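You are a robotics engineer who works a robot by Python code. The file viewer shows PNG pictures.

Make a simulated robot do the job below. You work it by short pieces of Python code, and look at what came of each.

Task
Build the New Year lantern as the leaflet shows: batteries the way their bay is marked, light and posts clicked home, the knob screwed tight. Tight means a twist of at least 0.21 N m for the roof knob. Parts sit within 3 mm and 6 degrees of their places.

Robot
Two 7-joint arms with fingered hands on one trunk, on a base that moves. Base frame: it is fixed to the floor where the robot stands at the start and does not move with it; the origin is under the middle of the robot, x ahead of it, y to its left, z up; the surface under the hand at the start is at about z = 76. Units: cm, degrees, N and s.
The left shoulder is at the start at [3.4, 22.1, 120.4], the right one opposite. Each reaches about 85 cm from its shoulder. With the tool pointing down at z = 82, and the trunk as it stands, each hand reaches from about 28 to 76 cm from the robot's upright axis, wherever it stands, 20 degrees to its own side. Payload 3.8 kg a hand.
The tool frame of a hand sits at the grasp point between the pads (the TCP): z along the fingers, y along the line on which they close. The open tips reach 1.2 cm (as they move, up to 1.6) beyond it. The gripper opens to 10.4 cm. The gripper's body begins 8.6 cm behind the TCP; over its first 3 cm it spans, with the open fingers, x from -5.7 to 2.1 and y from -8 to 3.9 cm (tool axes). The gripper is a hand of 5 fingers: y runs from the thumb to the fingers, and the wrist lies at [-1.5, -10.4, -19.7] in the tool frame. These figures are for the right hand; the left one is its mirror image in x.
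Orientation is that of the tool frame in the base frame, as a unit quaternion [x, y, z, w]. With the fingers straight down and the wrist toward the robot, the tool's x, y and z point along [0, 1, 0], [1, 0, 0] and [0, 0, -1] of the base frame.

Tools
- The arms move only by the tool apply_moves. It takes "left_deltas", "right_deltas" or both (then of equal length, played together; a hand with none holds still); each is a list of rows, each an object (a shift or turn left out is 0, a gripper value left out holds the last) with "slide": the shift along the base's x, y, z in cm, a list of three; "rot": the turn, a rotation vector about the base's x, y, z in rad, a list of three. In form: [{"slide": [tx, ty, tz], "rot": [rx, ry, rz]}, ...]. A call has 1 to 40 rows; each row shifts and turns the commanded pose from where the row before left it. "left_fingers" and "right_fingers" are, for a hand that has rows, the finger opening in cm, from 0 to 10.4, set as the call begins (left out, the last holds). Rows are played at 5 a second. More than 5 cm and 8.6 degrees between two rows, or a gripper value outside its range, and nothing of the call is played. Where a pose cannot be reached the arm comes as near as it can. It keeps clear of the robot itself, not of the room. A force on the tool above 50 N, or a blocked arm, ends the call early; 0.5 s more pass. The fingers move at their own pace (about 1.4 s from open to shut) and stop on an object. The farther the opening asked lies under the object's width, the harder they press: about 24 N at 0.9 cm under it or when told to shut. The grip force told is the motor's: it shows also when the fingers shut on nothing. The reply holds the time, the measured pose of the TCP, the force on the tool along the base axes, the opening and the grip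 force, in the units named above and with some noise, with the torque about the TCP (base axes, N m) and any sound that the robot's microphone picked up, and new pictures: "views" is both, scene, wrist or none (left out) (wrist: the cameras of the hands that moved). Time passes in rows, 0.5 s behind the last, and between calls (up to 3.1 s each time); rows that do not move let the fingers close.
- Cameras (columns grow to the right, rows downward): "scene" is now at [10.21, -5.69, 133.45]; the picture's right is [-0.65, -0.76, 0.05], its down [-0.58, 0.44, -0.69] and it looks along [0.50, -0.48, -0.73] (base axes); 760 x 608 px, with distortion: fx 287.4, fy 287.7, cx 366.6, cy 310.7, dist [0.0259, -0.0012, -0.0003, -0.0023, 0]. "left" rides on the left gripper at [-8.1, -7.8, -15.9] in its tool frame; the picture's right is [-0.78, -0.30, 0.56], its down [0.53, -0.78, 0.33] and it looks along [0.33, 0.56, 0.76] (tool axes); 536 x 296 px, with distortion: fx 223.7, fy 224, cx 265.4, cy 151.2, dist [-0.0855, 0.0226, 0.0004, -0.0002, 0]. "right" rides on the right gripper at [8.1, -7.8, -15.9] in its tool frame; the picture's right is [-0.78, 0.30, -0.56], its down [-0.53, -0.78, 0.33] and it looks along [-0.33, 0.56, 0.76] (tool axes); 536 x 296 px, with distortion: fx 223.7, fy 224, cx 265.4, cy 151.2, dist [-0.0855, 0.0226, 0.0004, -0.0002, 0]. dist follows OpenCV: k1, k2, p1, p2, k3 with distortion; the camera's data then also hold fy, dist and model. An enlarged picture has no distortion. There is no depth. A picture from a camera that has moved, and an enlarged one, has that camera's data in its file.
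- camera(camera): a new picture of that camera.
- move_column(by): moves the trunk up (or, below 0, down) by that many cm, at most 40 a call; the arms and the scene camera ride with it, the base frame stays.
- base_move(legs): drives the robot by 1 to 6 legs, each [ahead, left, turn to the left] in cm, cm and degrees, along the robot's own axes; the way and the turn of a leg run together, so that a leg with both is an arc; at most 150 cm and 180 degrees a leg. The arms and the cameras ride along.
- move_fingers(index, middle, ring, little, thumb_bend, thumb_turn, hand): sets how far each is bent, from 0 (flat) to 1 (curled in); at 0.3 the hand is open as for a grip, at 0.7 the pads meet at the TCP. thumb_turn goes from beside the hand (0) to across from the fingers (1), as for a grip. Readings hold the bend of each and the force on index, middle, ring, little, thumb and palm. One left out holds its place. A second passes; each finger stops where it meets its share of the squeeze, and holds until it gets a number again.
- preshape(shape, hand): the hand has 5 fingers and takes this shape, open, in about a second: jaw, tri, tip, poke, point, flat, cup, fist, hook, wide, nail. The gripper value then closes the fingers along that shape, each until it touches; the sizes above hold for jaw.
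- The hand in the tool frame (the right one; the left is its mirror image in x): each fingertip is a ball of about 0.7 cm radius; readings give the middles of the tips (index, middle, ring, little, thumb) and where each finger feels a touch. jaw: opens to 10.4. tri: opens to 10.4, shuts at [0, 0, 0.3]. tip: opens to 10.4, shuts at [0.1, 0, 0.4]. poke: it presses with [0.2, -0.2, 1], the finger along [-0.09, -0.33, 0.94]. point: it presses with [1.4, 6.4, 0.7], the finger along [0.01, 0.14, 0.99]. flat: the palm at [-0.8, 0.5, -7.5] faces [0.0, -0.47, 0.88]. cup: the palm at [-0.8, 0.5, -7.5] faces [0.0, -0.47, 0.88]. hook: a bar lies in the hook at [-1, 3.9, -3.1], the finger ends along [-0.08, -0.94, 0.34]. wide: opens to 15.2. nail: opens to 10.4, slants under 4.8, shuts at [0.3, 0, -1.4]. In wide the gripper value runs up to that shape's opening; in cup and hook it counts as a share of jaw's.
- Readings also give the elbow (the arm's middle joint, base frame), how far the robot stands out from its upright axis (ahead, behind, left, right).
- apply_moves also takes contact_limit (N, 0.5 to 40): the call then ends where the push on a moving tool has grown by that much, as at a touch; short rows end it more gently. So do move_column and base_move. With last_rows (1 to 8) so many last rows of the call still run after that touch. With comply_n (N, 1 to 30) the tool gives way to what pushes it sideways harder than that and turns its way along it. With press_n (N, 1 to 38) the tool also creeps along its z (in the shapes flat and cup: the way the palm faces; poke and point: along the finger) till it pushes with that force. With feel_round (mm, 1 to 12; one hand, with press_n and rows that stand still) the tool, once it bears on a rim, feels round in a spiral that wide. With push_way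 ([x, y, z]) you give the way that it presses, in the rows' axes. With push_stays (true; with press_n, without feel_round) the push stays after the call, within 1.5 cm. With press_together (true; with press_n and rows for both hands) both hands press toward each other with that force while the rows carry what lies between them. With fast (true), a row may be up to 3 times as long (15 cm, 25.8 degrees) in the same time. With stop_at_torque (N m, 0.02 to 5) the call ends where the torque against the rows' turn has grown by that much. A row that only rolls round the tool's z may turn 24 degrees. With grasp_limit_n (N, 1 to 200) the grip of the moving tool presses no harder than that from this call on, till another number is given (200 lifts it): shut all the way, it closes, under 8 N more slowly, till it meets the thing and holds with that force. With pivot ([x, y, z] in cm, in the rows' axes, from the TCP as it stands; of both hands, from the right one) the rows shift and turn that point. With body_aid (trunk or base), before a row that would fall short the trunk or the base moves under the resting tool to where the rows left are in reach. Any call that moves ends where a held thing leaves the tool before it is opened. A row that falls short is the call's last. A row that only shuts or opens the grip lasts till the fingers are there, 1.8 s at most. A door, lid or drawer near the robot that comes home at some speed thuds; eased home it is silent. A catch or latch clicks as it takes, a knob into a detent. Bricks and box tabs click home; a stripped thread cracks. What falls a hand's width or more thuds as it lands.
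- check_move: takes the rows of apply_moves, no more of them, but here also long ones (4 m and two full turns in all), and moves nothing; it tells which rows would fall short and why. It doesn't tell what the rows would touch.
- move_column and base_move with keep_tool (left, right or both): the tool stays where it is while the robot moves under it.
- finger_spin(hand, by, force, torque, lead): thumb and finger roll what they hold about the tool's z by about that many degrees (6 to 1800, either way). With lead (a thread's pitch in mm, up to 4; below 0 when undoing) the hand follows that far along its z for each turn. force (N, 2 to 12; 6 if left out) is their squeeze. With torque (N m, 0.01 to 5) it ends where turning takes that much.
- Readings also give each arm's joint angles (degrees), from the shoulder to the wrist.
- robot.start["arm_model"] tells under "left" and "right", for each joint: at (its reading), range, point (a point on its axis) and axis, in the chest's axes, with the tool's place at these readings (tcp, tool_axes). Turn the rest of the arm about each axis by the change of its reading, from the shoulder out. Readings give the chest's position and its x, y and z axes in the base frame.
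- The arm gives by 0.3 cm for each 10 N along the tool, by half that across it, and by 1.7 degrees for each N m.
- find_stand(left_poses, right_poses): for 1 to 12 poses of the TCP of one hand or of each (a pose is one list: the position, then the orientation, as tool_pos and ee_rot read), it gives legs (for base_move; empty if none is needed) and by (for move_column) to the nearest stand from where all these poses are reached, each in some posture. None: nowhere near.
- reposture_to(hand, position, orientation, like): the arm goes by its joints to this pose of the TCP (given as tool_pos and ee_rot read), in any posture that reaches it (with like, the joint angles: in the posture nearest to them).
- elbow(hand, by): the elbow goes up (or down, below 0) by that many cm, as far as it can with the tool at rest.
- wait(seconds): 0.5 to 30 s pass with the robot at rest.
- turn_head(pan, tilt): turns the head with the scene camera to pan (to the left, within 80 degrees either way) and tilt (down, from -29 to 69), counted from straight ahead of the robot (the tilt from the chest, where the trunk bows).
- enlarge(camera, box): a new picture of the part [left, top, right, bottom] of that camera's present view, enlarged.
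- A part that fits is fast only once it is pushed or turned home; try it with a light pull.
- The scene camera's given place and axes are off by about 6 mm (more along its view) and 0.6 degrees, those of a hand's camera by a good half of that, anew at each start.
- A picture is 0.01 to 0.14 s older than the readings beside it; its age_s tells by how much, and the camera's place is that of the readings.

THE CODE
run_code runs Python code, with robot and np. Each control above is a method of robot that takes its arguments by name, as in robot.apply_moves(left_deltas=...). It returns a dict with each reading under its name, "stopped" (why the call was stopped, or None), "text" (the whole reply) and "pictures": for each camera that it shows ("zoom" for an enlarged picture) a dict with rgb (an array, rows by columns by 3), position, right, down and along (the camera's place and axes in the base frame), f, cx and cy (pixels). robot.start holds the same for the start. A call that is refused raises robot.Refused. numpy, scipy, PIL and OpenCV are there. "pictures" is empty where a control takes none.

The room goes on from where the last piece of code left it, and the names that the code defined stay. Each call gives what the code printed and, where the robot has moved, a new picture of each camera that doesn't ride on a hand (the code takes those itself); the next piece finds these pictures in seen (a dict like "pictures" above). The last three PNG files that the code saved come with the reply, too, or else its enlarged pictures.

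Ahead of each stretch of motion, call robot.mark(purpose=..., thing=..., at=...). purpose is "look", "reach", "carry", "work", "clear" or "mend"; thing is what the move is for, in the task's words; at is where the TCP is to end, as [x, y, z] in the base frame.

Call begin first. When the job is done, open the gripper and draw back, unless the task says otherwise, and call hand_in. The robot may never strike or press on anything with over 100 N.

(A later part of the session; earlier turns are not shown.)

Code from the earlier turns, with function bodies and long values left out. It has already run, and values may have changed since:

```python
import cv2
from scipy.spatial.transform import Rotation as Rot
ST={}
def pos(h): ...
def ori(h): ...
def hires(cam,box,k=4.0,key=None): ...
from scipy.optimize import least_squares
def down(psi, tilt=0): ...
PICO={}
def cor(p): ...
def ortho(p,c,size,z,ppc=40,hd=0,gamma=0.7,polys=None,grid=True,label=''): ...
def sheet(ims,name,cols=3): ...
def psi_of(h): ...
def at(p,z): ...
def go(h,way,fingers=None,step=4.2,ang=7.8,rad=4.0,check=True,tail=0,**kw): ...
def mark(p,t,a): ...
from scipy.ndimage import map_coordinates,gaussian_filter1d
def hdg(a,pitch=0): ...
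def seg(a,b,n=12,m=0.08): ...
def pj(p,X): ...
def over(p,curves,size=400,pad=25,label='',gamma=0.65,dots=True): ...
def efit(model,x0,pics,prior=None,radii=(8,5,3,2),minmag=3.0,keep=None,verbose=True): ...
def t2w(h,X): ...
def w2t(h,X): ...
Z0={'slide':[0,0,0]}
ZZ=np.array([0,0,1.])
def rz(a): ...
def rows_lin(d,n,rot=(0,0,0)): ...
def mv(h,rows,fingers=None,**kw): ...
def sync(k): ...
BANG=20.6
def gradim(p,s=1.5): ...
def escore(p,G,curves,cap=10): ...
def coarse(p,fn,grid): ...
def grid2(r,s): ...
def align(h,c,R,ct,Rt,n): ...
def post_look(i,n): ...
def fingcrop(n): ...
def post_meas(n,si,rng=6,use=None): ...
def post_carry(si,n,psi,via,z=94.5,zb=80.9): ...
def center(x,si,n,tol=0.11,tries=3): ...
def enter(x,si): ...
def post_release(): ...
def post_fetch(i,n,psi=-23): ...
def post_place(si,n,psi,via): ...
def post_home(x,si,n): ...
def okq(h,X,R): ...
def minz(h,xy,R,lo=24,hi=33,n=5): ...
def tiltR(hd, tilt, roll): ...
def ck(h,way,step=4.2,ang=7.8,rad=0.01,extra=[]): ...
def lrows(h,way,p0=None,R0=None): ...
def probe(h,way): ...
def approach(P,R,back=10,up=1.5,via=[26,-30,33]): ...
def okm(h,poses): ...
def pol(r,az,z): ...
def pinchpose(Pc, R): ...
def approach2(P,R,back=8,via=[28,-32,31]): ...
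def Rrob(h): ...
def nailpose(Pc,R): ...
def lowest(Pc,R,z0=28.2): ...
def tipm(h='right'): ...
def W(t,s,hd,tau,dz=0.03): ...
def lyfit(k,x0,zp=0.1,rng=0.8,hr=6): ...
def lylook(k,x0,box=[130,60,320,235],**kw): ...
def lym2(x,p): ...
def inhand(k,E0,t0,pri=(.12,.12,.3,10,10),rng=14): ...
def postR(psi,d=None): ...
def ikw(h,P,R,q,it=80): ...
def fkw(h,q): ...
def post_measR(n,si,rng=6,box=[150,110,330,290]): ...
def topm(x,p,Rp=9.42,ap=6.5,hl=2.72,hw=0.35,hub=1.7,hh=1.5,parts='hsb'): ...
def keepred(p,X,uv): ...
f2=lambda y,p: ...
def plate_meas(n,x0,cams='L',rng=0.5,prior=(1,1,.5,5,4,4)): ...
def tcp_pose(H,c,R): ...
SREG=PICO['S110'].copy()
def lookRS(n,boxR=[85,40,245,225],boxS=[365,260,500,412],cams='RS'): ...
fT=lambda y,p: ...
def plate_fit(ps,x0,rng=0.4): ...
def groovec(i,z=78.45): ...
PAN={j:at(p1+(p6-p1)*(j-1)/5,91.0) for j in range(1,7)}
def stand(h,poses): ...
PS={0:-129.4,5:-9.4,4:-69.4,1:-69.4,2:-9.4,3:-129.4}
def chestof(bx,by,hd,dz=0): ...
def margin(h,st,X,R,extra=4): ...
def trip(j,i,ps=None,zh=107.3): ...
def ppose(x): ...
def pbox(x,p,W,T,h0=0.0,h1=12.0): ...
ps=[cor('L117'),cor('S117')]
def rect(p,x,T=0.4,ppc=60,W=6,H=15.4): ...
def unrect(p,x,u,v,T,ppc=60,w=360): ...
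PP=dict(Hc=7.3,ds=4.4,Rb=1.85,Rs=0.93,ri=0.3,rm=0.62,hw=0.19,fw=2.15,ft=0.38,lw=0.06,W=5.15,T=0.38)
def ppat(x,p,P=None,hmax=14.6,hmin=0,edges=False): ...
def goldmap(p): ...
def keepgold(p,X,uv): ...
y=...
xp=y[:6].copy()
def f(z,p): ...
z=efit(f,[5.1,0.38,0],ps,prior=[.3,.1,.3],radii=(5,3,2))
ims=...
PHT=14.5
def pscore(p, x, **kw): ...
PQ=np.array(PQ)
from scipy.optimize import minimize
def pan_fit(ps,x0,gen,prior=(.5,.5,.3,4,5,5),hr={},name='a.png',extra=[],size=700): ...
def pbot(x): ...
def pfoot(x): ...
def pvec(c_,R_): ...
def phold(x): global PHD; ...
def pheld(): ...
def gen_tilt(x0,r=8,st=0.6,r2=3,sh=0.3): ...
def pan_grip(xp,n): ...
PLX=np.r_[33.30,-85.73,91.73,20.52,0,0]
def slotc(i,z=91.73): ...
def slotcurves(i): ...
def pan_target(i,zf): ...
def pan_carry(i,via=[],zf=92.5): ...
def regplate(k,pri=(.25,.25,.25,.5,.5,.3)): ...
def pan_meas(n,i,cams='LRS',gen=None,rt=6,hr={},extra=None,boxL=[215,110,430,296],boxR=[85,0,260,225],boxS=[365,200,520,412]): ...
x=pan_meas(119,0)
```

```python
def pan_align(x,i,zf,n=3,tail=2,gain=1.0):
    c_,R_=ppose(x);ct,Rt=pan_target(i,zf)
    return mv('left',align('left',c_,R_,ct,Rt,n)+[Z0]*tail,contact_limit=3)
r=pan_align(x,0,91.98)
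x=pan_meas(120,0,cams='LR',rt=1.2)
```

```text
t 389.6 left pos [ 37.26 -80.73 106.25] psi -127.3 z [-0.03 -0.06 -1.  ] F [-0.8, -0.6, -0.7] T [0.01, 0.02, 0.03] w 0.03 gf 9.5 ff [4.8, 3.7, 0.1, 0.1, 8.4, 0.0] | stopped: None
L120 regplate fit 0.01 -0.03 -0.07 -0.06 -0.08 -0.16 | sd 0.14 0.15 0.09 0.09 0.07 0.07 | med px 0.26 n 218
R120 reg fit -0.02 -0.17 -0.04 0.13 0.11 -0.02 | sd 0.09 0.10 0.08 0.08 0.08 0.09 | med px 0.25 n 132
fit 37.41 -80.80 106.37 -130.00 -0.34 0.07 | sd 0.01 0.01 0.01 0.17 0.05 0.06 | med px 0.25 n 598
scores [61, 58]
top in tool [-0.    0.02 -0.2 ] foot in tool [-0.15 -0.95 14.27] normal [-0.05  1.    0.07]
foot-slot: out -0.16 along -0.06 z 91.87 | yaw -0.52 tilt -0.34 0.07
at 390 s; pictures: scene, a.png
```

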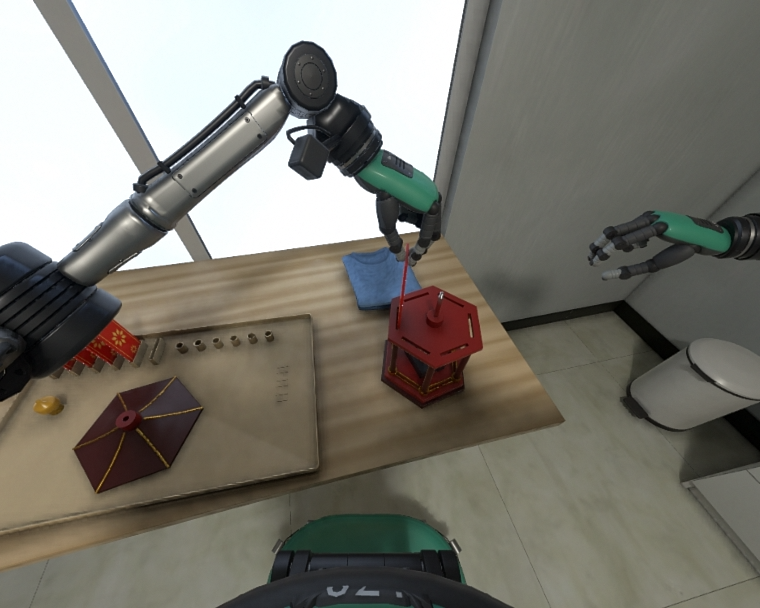

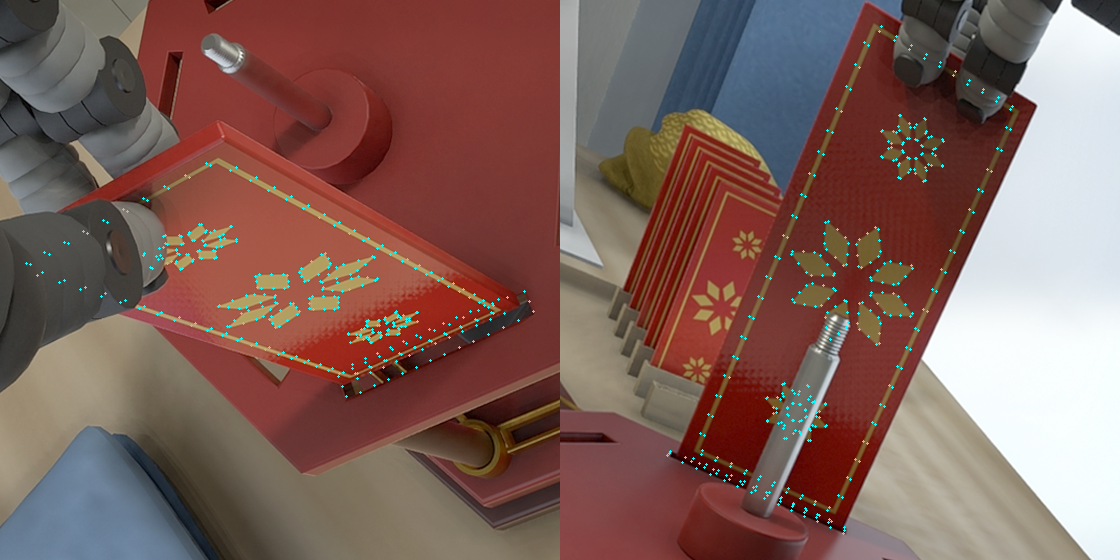

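```python
def pan_enter(x,i,gain=0.85):
    f=pfoot(x);e=at(slotc(i)-f,0)*gain
    rows=rows_lin(e,2)+rows_lin([0,0,-(f[2]-91.73+0.25)],4)+rows_lin([0,0,-0.7],2)
    return mv('left',rows,contact_limit=2)
r=pan_enter(x,0)
x=pan_meas(121,0,cams='LR',rt=1.2,hr={'left':dict(hmax=13.2),'right':dict(hmax=13.2)})
```

```text
t 391.6 left pos [ 37.32 -80.63 105.06] psi -127.4 z [-0.04 -0.06 -1.  ] F [-0.4, -0.5, 0.1] T [0.03, 0.02, 0.03] w 0.03 gf 8.8 ff [4.7, 3.7, 0.1, 0.0, 8.4, 0.0] | stopped: None
L121 regplate fit 0.04 -0.03 -0.04 0.06 -0.13 -0.04 | sd 0.14 0.15 0.09 0.09 0.06 0.07 | med px 0.26 n 207
R121 reg fit -0.01 -0.19 -0.04 0.12 0.10 -0.02 | sd 0.09 0.10 0.08 0.08 0.08 0.09 | med px 0.25 n 128
fit 37.41 -80.64 105.24 -130.03 -0.25 0.02 | sd 0.01 0.01 0.01 0.17 0.06 0.06 | med px 0.25 n 553
scores [59, 54]
top in tool [-0.01  0.02 -0.22] foot in tool [-0.15 -0.97 14.25] normal [-0.05  1.    0.07]
foot-slot: out -0.01 along 0.06 z 90.74 | yaw -0.55 tilt -0.25 0.02
at 392 s; pictures: scene, a.png
```

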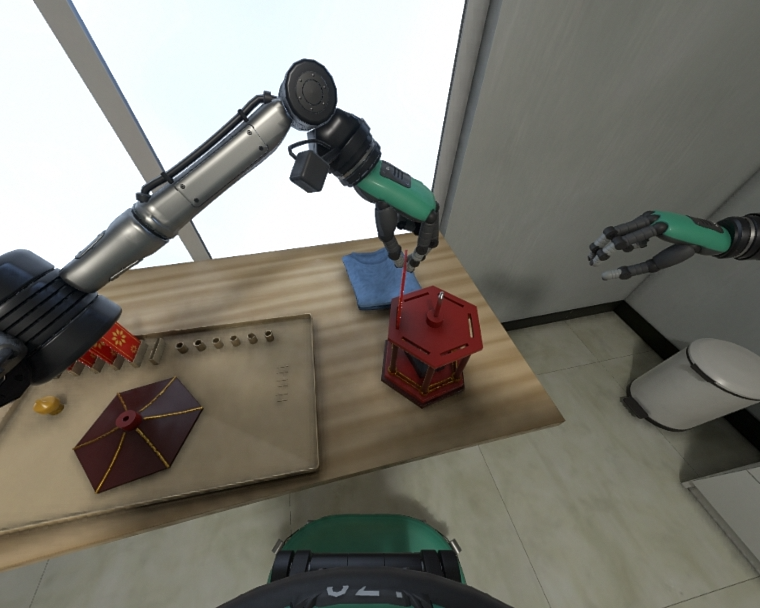

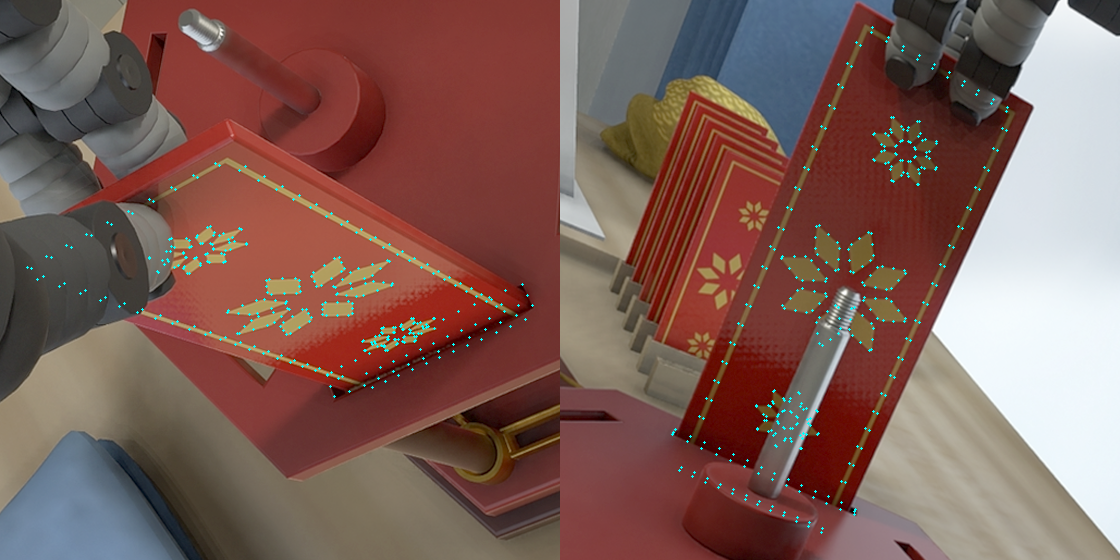

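```python
def groovecurves(i,z=79.1):
    c_=groovec(i,z);n=hdg(BANG+30+60*i);t=hdg(BANG+120+60*i)
    return [seg(c_+n*s*0.43-t*2.8,c_+n*s*0.43+t*2.8,12) for s in(1,-1)]
def pan_down(x,i,zf=79.55):
    c_,R_=ppose(x);ct,Rt=pan_target(i,zf);ct=ct+(groovec(i)-slotc(i))*[0.4,0.4,0]
    return mv('left',align('left',c_,R_,ct,Rt,10)+[Z0],contact_limit=3)
def pan_meas2(n,i,cams='LR',rt=2.0,hr=None,boxL=[215,90,430,296]):
    hires('left',boxL,5,'L%s'%n);regplate('L%s'%n);ps=[cor('L%s'%n)]+lookRS(n,[85,40,245,225],[365,260,500,412],cams)
    x0=pheld();x=pan_fit(ps,x0,gen_tilt(x0,r=rt,st=0.4,r2=1,sh=0.1),hr=hr or {},prior=(.15,.15,.15,2,2,2),extra=groovecurves(i),size=560 if len(ps)>2 else 750);phold(x)
    nn=hdg(BANG+30+60*i);tt=hdg(BANG+120+60*i);f=pfoot(x);c_,R_=ppose(x);m_=c_+R_.apply([0,0,-(c_[2]-91.33)])
    print('foot-groove: out %.2f along %.2f z %.2f | in slot out %.2f along %.2f | yaw %.2f'%((f-groovec(i))@nn,(f-groovec(i))@tt,f[2],(m_-slotc(i))@nn,(m_-slotc(i))@tt,(x[3]-BANG-30-60*i+90)%180-90));return x
r=pan_down(x,0)
x=pan_meas2(122,0)
```

```text
t 396.7 left pos [ 37.36 -80.8   93.99] psi -126.8 z [-0.03 -0.06 -1.  ] F [-0.2, 0.5, -1.0] T [0.01, 0.0, 0.0] w 0.03 gf 9.1 ff [4.6, 3.8, 0.0, 0.1, 8.4, 0.1] | stopped: None
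L122 regplate fit 0.02 0.01 -0.04 0.11 -0.07 -0.12 | sd 0.12 0.17 0.09 0.06 0.03 0.07 | med px 0.29 n 153
R122 reg fit -0.01 -0.17 -0.04 0.12 0.10 -0.02 | sd 0.10 0.11 0.09 0.09 0.08 0.09 | med px 0.29 n 123
fit 37.38 -80.78 94.13 -129.59 0.26 -0.15 | sd 0.01 0.02 0.02 0.20 0.06 0.08 | med px 0.24 n 262
scores [40, 9]
top in tool [-0.    0.02 -0.21] foot in tool [-0.14 -0.98 14.25] normal [-0.05  1.    0.07]
foot-groove: out -0.02 along -0.05 z 79.63 | in slot out -0.07 along 0.01 | yaw -0.19
at 397 s; pictures: scene, a.png
```

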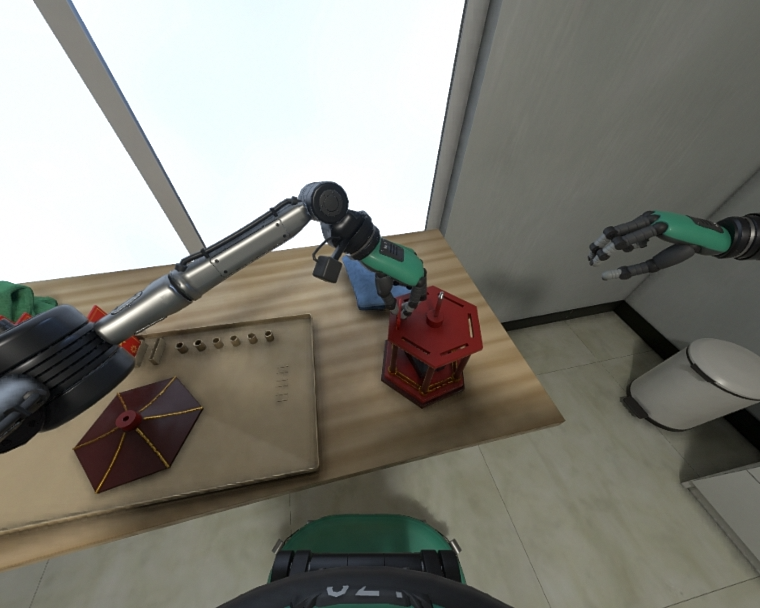

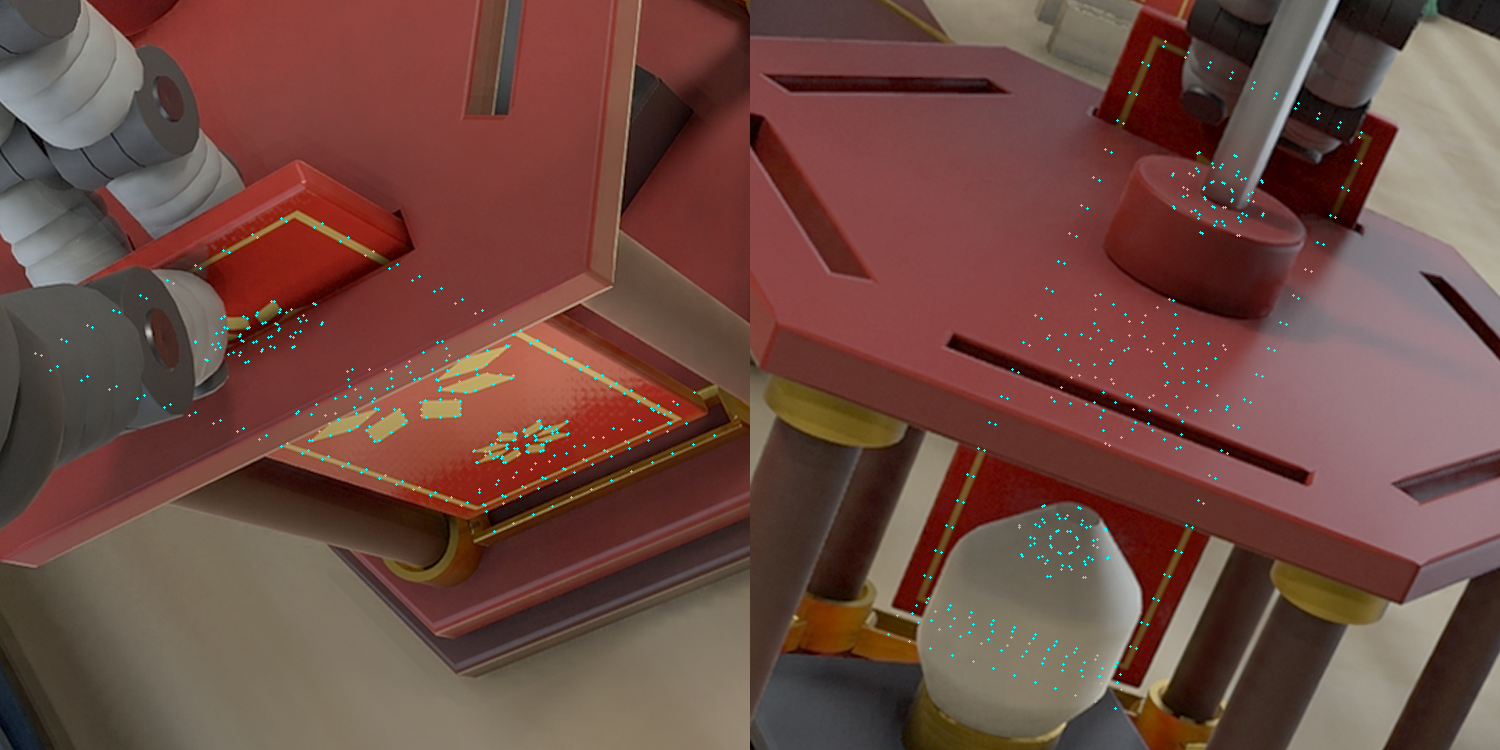

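```python
def pan_finish(x,i,n):
    f=pfoot(x);e=at(groovec(i)-f,0)*0.3
    r=mv('left',rows_lin(e+[0,0,-(f[2]-79.1)],2)+rows_lin([0,0,-0.36],3),contact_limit=2.5)
    mark('clear','panel',pos('left')+[0,0,9])
    r=mv('left',[Z0,Z0,{'slide':[0,0,0.5]},{'slide':[0,0,1.0]}],fingers=1.7)
    return pan_check(i,n)
def pan_check(i,n,cams='LR'):
    ps=[]
    if 'L' in cams: hires('left',[215,90,430,296],5,'L%s'%n);regplate('L%s'%n);ps=[cor('L%s'%n)]
    ps+=lookRS(n,[85,40,245,225],[365,260,500,412],cams)
    x0=pvec(*pan_target(i,78.45))
    x=pan_fit(ps,x0,[x0+np.r_[hdg(x0[3])*a,0,t,0]+[0,0,dz,0,0,0] for a in(-.12,0,.12) for dz in np.arange(-.1,.9,.1) for t in np.arange(-3,3.1,.5)],prior=(.15,.15,.5,2,2,2),extra=groovecurves(i),size=560 if len(ps)>2 else 750)
    nn=hdg(BANG+30+60*i);tt=hdg(BANG+120+60*i);f=pfoot(x);print('SEAT side %d: out %.2f along %.2f foot z %.2f top z %.2f'%(i,(f-groovec(i))@nn,(f-groovec(i))@tt,f[2],x[2]));return x
x=pan_finish(x,0,123)
```

```text
t 398.1 left pos [ 37.41 -80.68  93.06] psi -126.8 z [-0.03 -0.06 -1.  ] F [-0.4, 0.1, -0.4] T [0.0, 0.01, -0.01] w 0.03 gf 9.5 ff [4.6, 3.8, 0.0, 0.1, 8.4, 0.0] | stopped: None
t 400.5 left pos [ 37.36 -80.77  94.59] psi -126.8 z [-0.03 -0.06 -1.  ] F [-0.4, -0.2, -0.3] T [0.0, -0.03, 0.01] w 1.53 gf 0.0 ff [0.0, 0.0, 0.1, 0.1, 0.0, 0.0] | stopped: None
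L123 regplate fit 0.05 -0.00 -0.01 0.11 -0.19 -0.10 | sd 0.12 0.14 0.10 0.06 0.03 0.07 | med px 0.35 n 162
R123 reg fit -0.01 -0.17 -0.03 0.12 0.10 -0.02 | sd 0.10 0.10 0.08 0.08 0.08 0.09 | med px 0.27 n 131
fit 37.39 -80.78 92.95 -129.90 0.05 -0.15 | sd 0.01 0.02 0.01 0.19 0.06 0.11 | med px 0.23 n 282
scores [42, 8]
SEAT side 0: out -0.06 along -0.06 foot z 78.45 top z 92.95
at 400 s; pictures: scene, a.png
```

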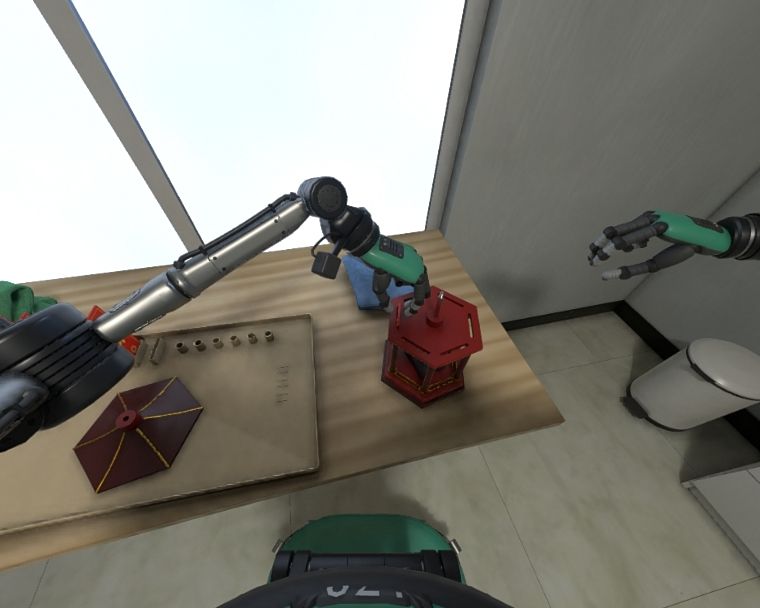

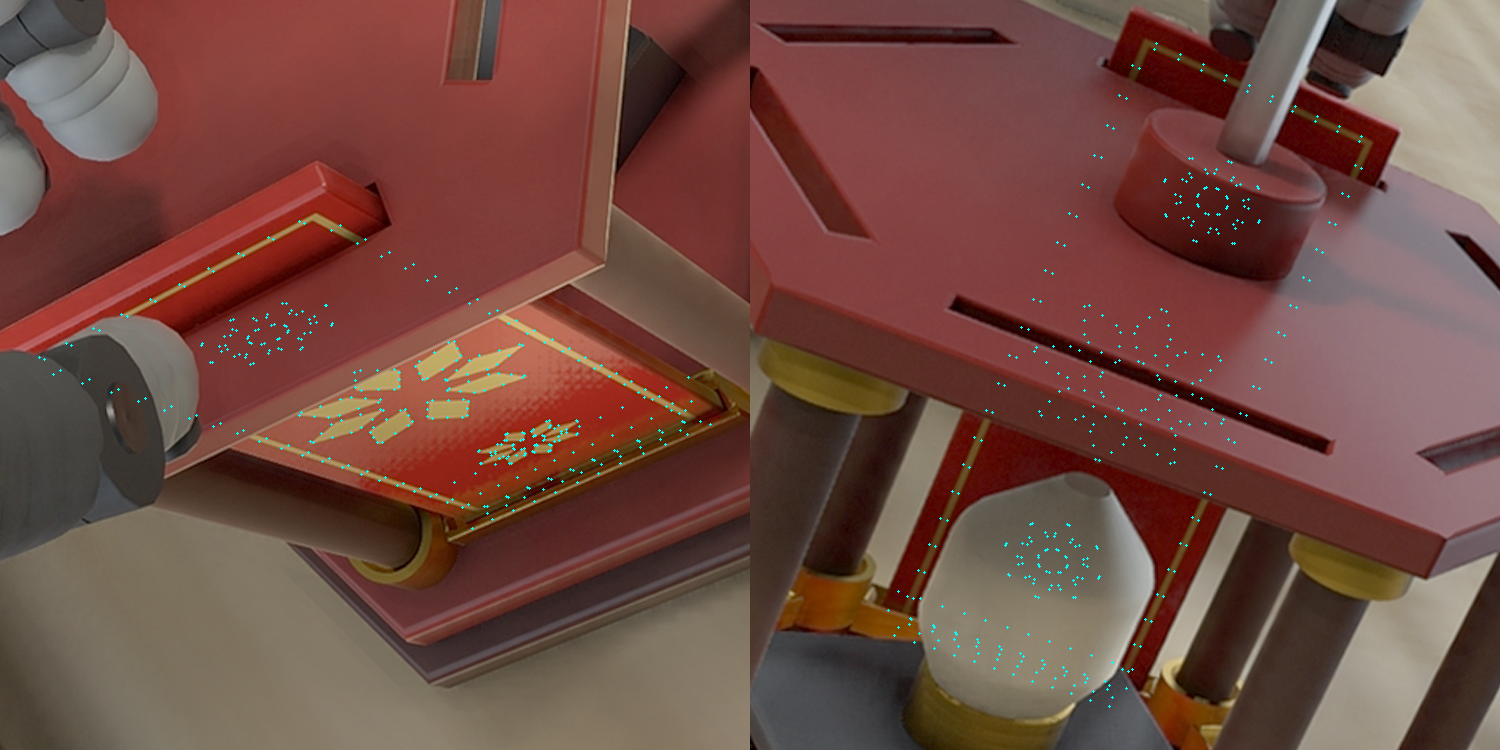

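```python
FOOT6=pfoot(xp);FOOT6[2]=76.55
def pan_fetch(j,n,out=None):
    F=FOOT6+(PAN[j]-PAN[6]);G=at(F+hdg(67)*0.3,93.2)
    mark('reach','panel',at(G,90.8));p=pos('left');y_=ori('left').apply([0,1,0]);ps0=np.degrees(np.arctan2(y_[1],y_[0]));d=67-ps0
    first=[(at(p,101.3),None)] if out is None else [(at(p,97.5)+out,None)]
    way=first+[(np.array([48,-67,101.]),down(ps0+d*0.33)),(np.array([60,-49,98.]),down(ps0+d*0.72)),(at(G,95.8),down(67)),(G,None)]
    r=go('left',way,rad=4)
    hires('left',[200,90,430,296],5,'L%s'%n);sync('L%s'%n);hires('scene',[0,270,180,400],6,'S%s'%n);PICO['S%s'%n]=SREG.copy()
    gen=[np.r_[F+hdg(67)*(b+PHT*np.sin(np.radians(t)))+hdg(157)*a+[0,0,PHT],67.3,t,0] for t in np.arange(-4,4.1,.4) for a in np.arange(-.4,.41,.1) for b in (-.2,-.1,0,.1,.2)]
    x0=np.r_[F+[0,0,PHT],67.3,0,0]
    x=pan_fit([cor('L%s'%n),cor('S%s'%n)],x0,gen,prior=(1,1,.2,3,5,2),hr={'left':dict(hmax=12.3),'scene':dict(hmax=12.3)},name='b.png');print('top in tool',w2t('left',x[:3]));return x
x=pan_fetch(5,124,out=hdg(50.6)*3)
assert np.abs(w2t('left',x[:3])[:2]).max()<1.2
x=pan_grip(x,125)
```

```text
t 406.5 left pos [ 68.54 -33.82  93.15] psi 67.2 z [-0.01  0.   -1.  ] F [0.1, -1.2, -0.3] T [0.0, 0.0, 0.0] w 1.52 gf 0.1 ff [0.1, 0.1, 0.1, 0.1, 0.0, 0.0] | stopped: None
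fit 68.77 -33.38 90.97 67.38 3.16 -0.02 | sd 0.01 0.01 0.01 0.16 0.05 0.07 | med px 0.26 n 626
scores [60, 62]
top in tool [0.01 0.43 2.17]
t 407.9 left pos [ 68.53 -33.47  90.8 ] psi 67.0 z [-0.  0. -1.] F [1.1, -1.1, 0.2] T [0.01, -0.01, 0.0] w 1.52 gf 0.1 ff [0.1, 0.0, 0.0, 0.1, 0.0, 0.0] | stopped: None
t 409.9 left pos [ 68.51 -33.48  90.78] psi 67.2 z [-0.  0. -1.] F [0.5, 0.3, 0.1] T [0.0, 0.0, 0.05] w 0.01 gf 8.6 ff [5.4, 3.2, 0.1, 0.1, 8.6, 0.0] | stopped: None
[[-0.85, 0.14, 0.43], [0.88, 0.09, 0.25], None, None, [-0.12, -0.23, 0.29]] [[-0.93, 0.62, 0.41], [0.83, 0.56, 0.31], [2.46, -0.6, -6.5], [3.66, -0.57, -6.89], [-0.14, -0.76, 0.26]]
fit 68.69 -33.40 90.98 66.59 2.69 0.06 | sd 0.02 0.04 0.07 0.22 0.09 0.10 | med px 0.23 n 286
scores [56]
top in tool [-0.02 -0.07 -0.25] foot in tool [-0.05 -0.79 14.23] normal [-0.01  1.    0.05]
at 410 s; pictures: scene, b.png, a.png
```

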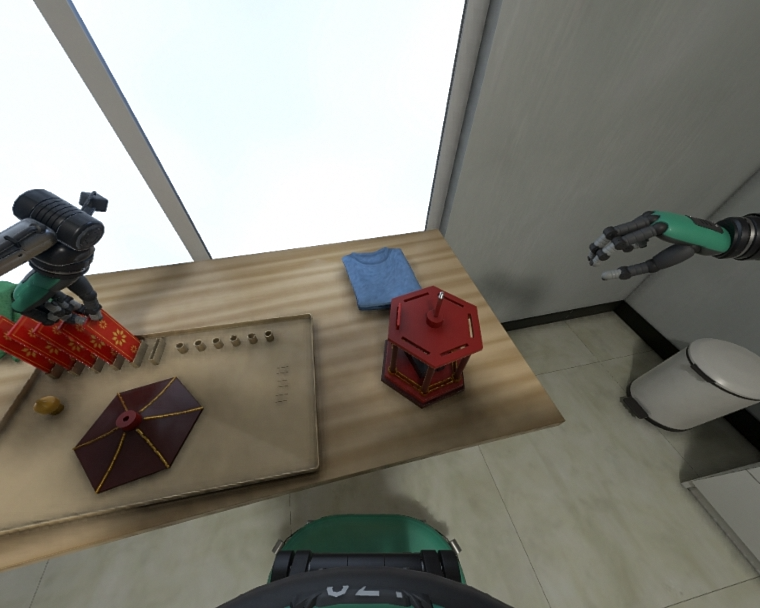

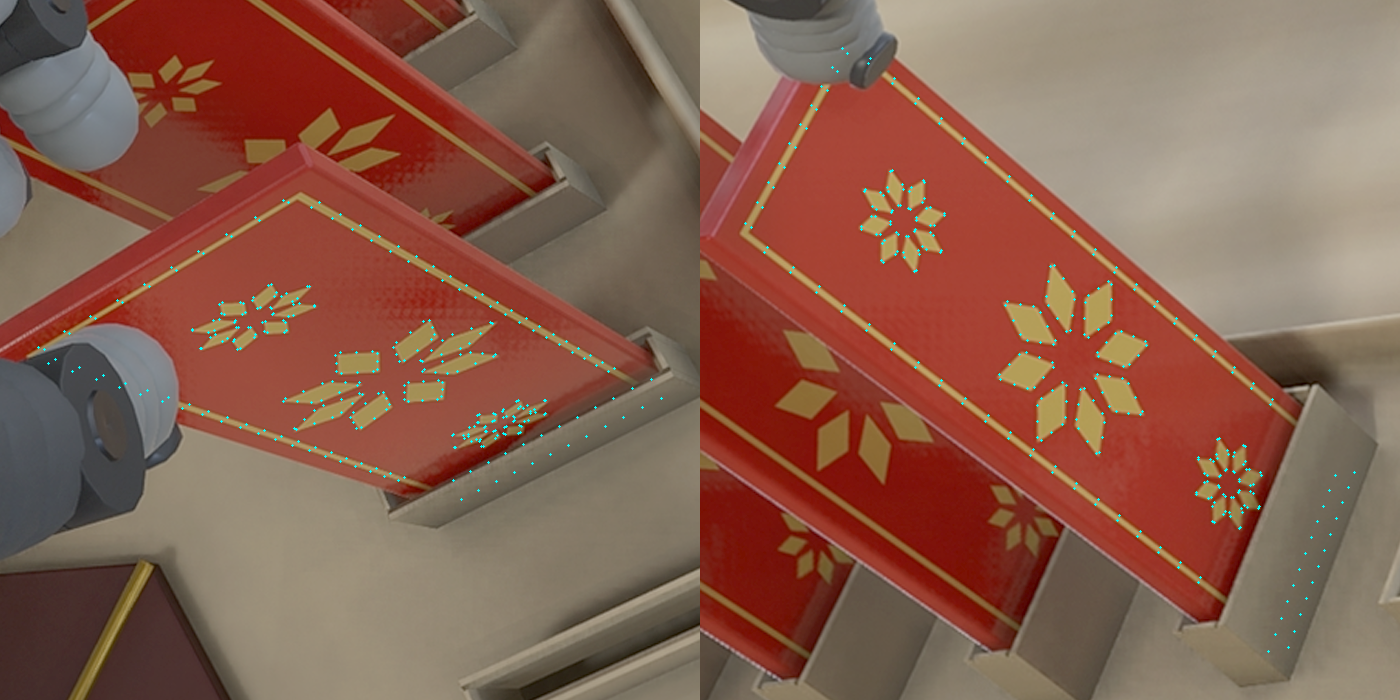

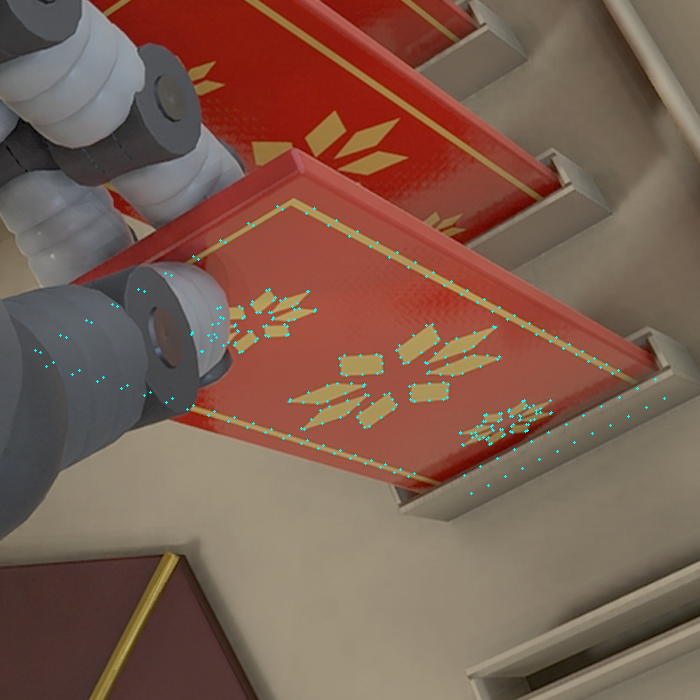

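```python
pan_carry(5,via=[[43.5,-83]])
x=pan_meas(126,5,cams='LR')
r=pan_align(x,5,92.0)
x=pan_meas(127,5,cams='LR',rt=1.2)
```

```text
t 414.6 left pos [ 39.72 -86.94 106.73] psi -8.8 z [ 0.04 -0.   -1.  ] F [0.6, 0.8, -0.1] T [-0.01, 0.0, 0.0] w 0.01 gf 8.8 ff [5.1, 3.7, 0.0, 0.0, 8.8, 0.0] | stopped: None
[[-0.74, 0.11, 0.42], [0.84, 0.22, 0.28], None, None, [0.0, -0.24, 0.27]] [112.5, -1.3, -99.6, 79.9, 70.6, -92.8, 103.2]
L126 regplate fit 0.02 -0.04 -0.05 0.16 -0.09 -0.15 | sd 0.21 0.22 0.09 0.12 0.11 0.07 | med px 0.47 n 150
R126 reg fit -0.02 -0.17 -0.04 0.13 0.11 -0.01 | sd 0.09 0.10 0.09 0.09 0.08 0.09 | med px 0.26 n 125
fit 39.81 -86.97 106.94 -12.32 2.16 -0.48 | sd 0.01 0.01 0.01 0.14 0.06 0.08 | med px 0.25 n 618
scores [55, 59]
top in tool [-0.04 -0.08 -0.32] foot in tool [-0.16 -1.29 14.12] normal [-0.06  0.99  0.08]
foot-slot: out -0.42 along -0.24 z 92.45 | yaw -2.84 tilt 2.16 -0.48
t 415.8 left pos [ 39.77 -86.82 106.41] psi -6.1 z [ 0.09 -0.   -1.  ] F [0.0, 0.2, -0.4] T [0.02, 0.0, 0.0] w 0.01 gf 9.2 ff [5.1, 3.4, 0.1, 0.1, 8.3, 0.0] | stopped: None
L127 regplate fit 0.02 -0.03 0.01 0.02 -0.09 -0.18 | sd 0.21 0.22 0.09 0.12 0.11 0.07 | med px 0.46 n 143
R127 reg fit -0.02 -0.18 -0.04 0.12 0.11 -0.02 | sd 0.10 0.11 0.09 0.09 0.08 0.09 | med px 0.24 n 123
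fit 39.64 -86.83 106.55 -8.53 -0.35 0.16 | sd 0.01 0.01 0.01 0.15 0.06 0.08 | med px 0.25 n 618
scores [55, 59]
top in tool [-0.09 -0.09 -0.34] foot in tool [-0.16 -1.28 14.11] normal [-0.05  1.    0.08]
foot-slot: out 0.04 along 0.00 z 92.05 | yaw 0.95 tilt -0.35 0.16
at 416 s; pictures: scene, a.png
```

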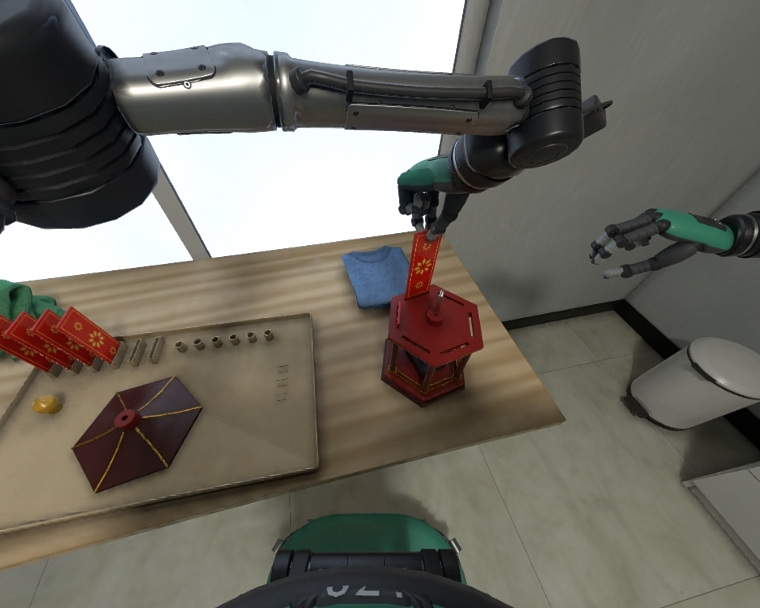

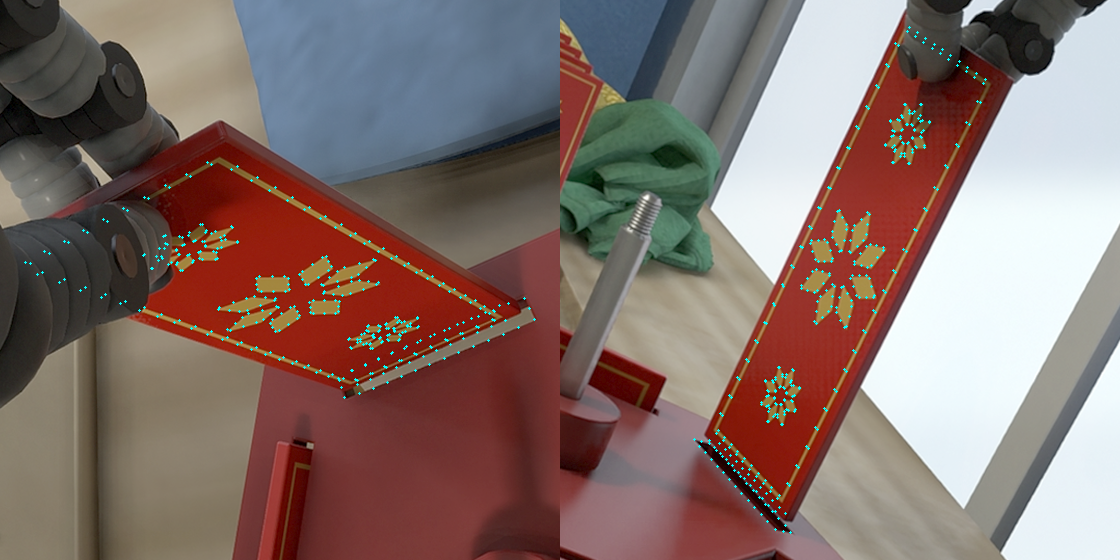

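```python
r=pan_enter(x,5)
if not r['stopped']:
    x=pan_meas(128,5,cams='LR',rt=1.2,hr={'left':dict(hmax=13.2),'right':dict(hmax=13.2)})
    assert pfoot(x)[2]<91.4
    r=pan_down(x,5)
    x=pan_meas2(129,5,cams='LR',hr={'left':dict(hmax=2.4)})
```

```text
t 417.8 left pos [ 39.61 -86.74 105.08] psi -6.1 z [ 0.09  0.   -1.  ] F [-0.5, 0.3, -0.5] T [0.02, -0.02, 0.01] w 0.01 gf 9.4 ff [5.2, 3.8, 0.1, 0.1, 8.7, 0.0] | stopped: None
L128 regplate fit 0.09 -0.01 0.01 0.16 0.07 -0.07 | sd 0.19 0.22 0.08 0.11 0.10 0.07 | med px 0.34 n 150
R128 reg fit -0.02 -0.17 -0.04 0.12 0.11 -0.02 | sd 0.10 0.11 0.09 0.09 0.08 0.09 | med px 0.26 n 124
fit 39.63 -86.86 105.25 -8.78 -0.00 0.30 | sd 0.01 0.01 0.01 0.14 0.06 0.08 | med px 0.24 n 594
scores [54, 55]
top in tool [-0.05 -0.07 -0.31] foot in tool [-0.11 -1.33 14.14] normal [-0.05  0.99  0.09]
foot-slot: out -0.06 along 0.00 z 90.75 | yaw 0.70 tilt -0.00 0.30
t 422.9 left pos [ 39.66 -86.65  93.86] psi -6.9 z [ 0.08 -0.01 -1.  ] F [0.3, 0.0, -0.4] T [0.02, 0.01, -0.02] w 0.01 gf 9.0 ff [4.9, 3.7, 0.1, 0.0, 8.7, 0.1] | stopped: None
L129 regplate fit 0.08 -0.02 0.07 0.10 -0.04 -0.12 | sd 0.16 0.20 0.09 0.06 0.05 0.05 | med px 0.51 n 117
R129 reg fit -0.01 -0.16 0.07 0.20 0.17 -0.06 | sd 0.10 0.11 0.09 0.09 0.08 0.09 | med px 0.27 n 112
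fit 39.67 -86.74 94.10 -9.73 0.07 0.19 | sd 0.03 0.02 0.03 0.58 0.26 0.37 | med px 0.03 n 93
scores [1, 4]
top in tool [-0.06 -0.11 -0.37] foot in tool [-0.05 -1.36 14.08] normal [-0.05  1.    0.09]
foot-groove: out 0.00 along 0.05 z 79.60 | in slot out -0.04 along 0.06 | yaw -0.33
at 423 s; pictures: scene, a.png
```

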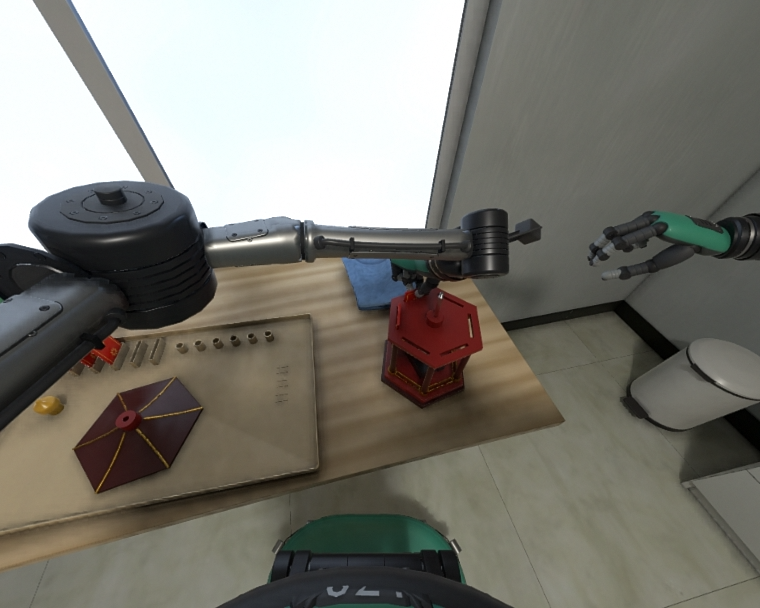

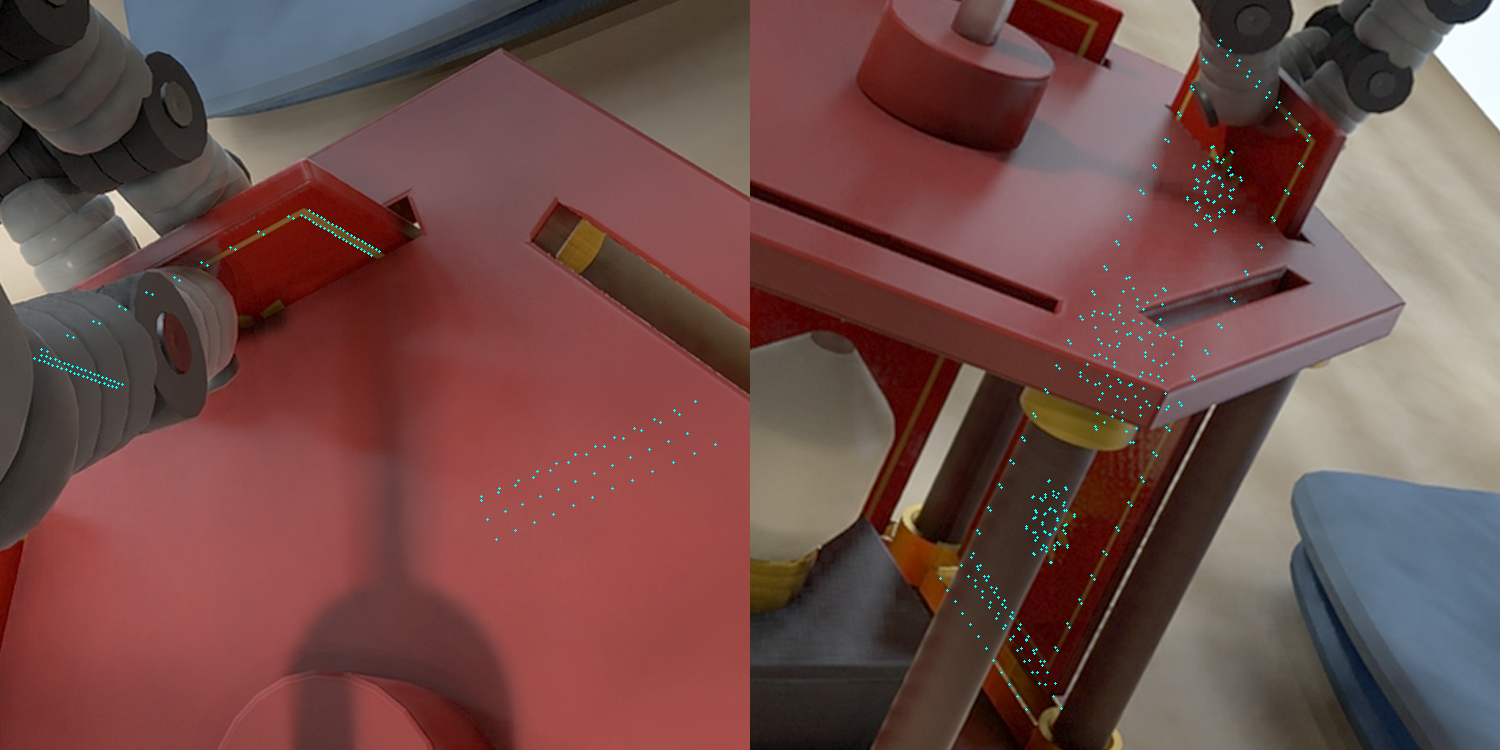

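```python
def pan_finish(x,i,n,cams='LR'):
    f=pfoot(x);e=at(groovec(i)-f,0)*0.3;z0=pos('left')[2]
    r=mv('left',rows_lin(e+[0,0,-(f[2]-79.25)],2)+rows_lin([0,0,-0.45],4),contact_limit=2.5)
    print('foot now ~%.2f'%(f[2]-(z0-pos('left')[2])))
    if r['stopped'] and pos('left')[2]>93.3: print('STOPPED EARLY');return None
    mark('clear','panel',pos('left')+[0,0,9])
    r=mv('left',[Z0,Z0,{'slide':[0,0,0.5]},{'slide':[0,0,1.0]}],fingers=1.7)
    return pan_check(i,n,cams)
def ptopm(x,p):
    c_,R_=ppose(x);return pbox(x,p,PP['W'],PP['T'],0.1,1.1)+ppat(x,p,hmax=1.1)
def pan_top(i,n,cams='LRS'):
    ps=[cor('%s%s'%(c,n)) for c in cams];x0=pvec(*pan_target(i,78.45));Gs=[gradim(p) for p in ps]
    x=max([x0+np.r_[hdg(x0[3])*a+hdg(x0[3]+90)*b,0,0,0]+[0,0,dz,0,0,0] for a in np.arange(-.15,.16,.05) for b in np.arange(-.2,.21,.05) for dz in np.arange(-.15,.9,.05)],key=lambda y:sum(escore(p,G,ptopm(y,p)) for p,G in zip(ps,Gs)))
    x=efit(ptopm,x,ps,prior=(.15,.15,.5,2,.5,.5),radii=(3,2));sheet([over(p,ptopm(x,p),500) for p in ps],'b.png',len(ps));print('side',i,'TOP z %.2f'%x[2]);return x
x=pan_finish(x,5,130,cams='LRS')
if x is not None: pan_top(5,130)
```

```text
t 424.6 left pos [ 39.58 -86.62  93.13] psi -6.9 z [ 0.08 -0.01 -1.  ] F [-1.4, -0.6, -0.9] T [0.03, 0.0, 0.01] w 0.01 gf 9.4 ff [4.8, 3.8, 0.0, 0.1, 8.5, 0.0] | stopped: None
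foot now ~78.99
t 426.8 left pos [ 39.61 -86.7   94.6 ] psi -7.0 z [ 0.08 -0.01 -1.  ] F [0.3, 0.2, -0.3] T [0.02, 0.04, 0.01] w 1.54 gf 0.0 ff [0.1, 0.0, 0.0, 0.1, 0.0, 0.1] | stopped: None
L130 regplate fit 0.08 -0.09 -0.03 0.13 -0.07 -0.24 | sd 0.16 0.20 0.09 0.06 0.06 0.06 | med px 0.32 n 113
R130 reg fit -0.02 -0.17 0.06 0.17 0.17 -0.05 | sd 0.10 0.10 0.09 0.09 0.08 0.09 | med px 0.25 n 112
fit 39.70 -86.84 92.96 -9.45 0.21 0.16 | sd 0.04 0.03 0.04 0.60 0.43 0.61 | med px 0.26 n 73
scores [0, 11, 1]
SEAT side 5: out 0.02 along -0.05 foot z 78.46 top z 92.96
fit 39.70 -86.84 92.97 -9.94 0.10 -0.20 | sd 0.01 0.01 0.01 0.19 0.46 0.36 | med px 0.50 n 402
side 5 TOP z 92.97
at 427 s; pictures: scene, a.png, b.png
```

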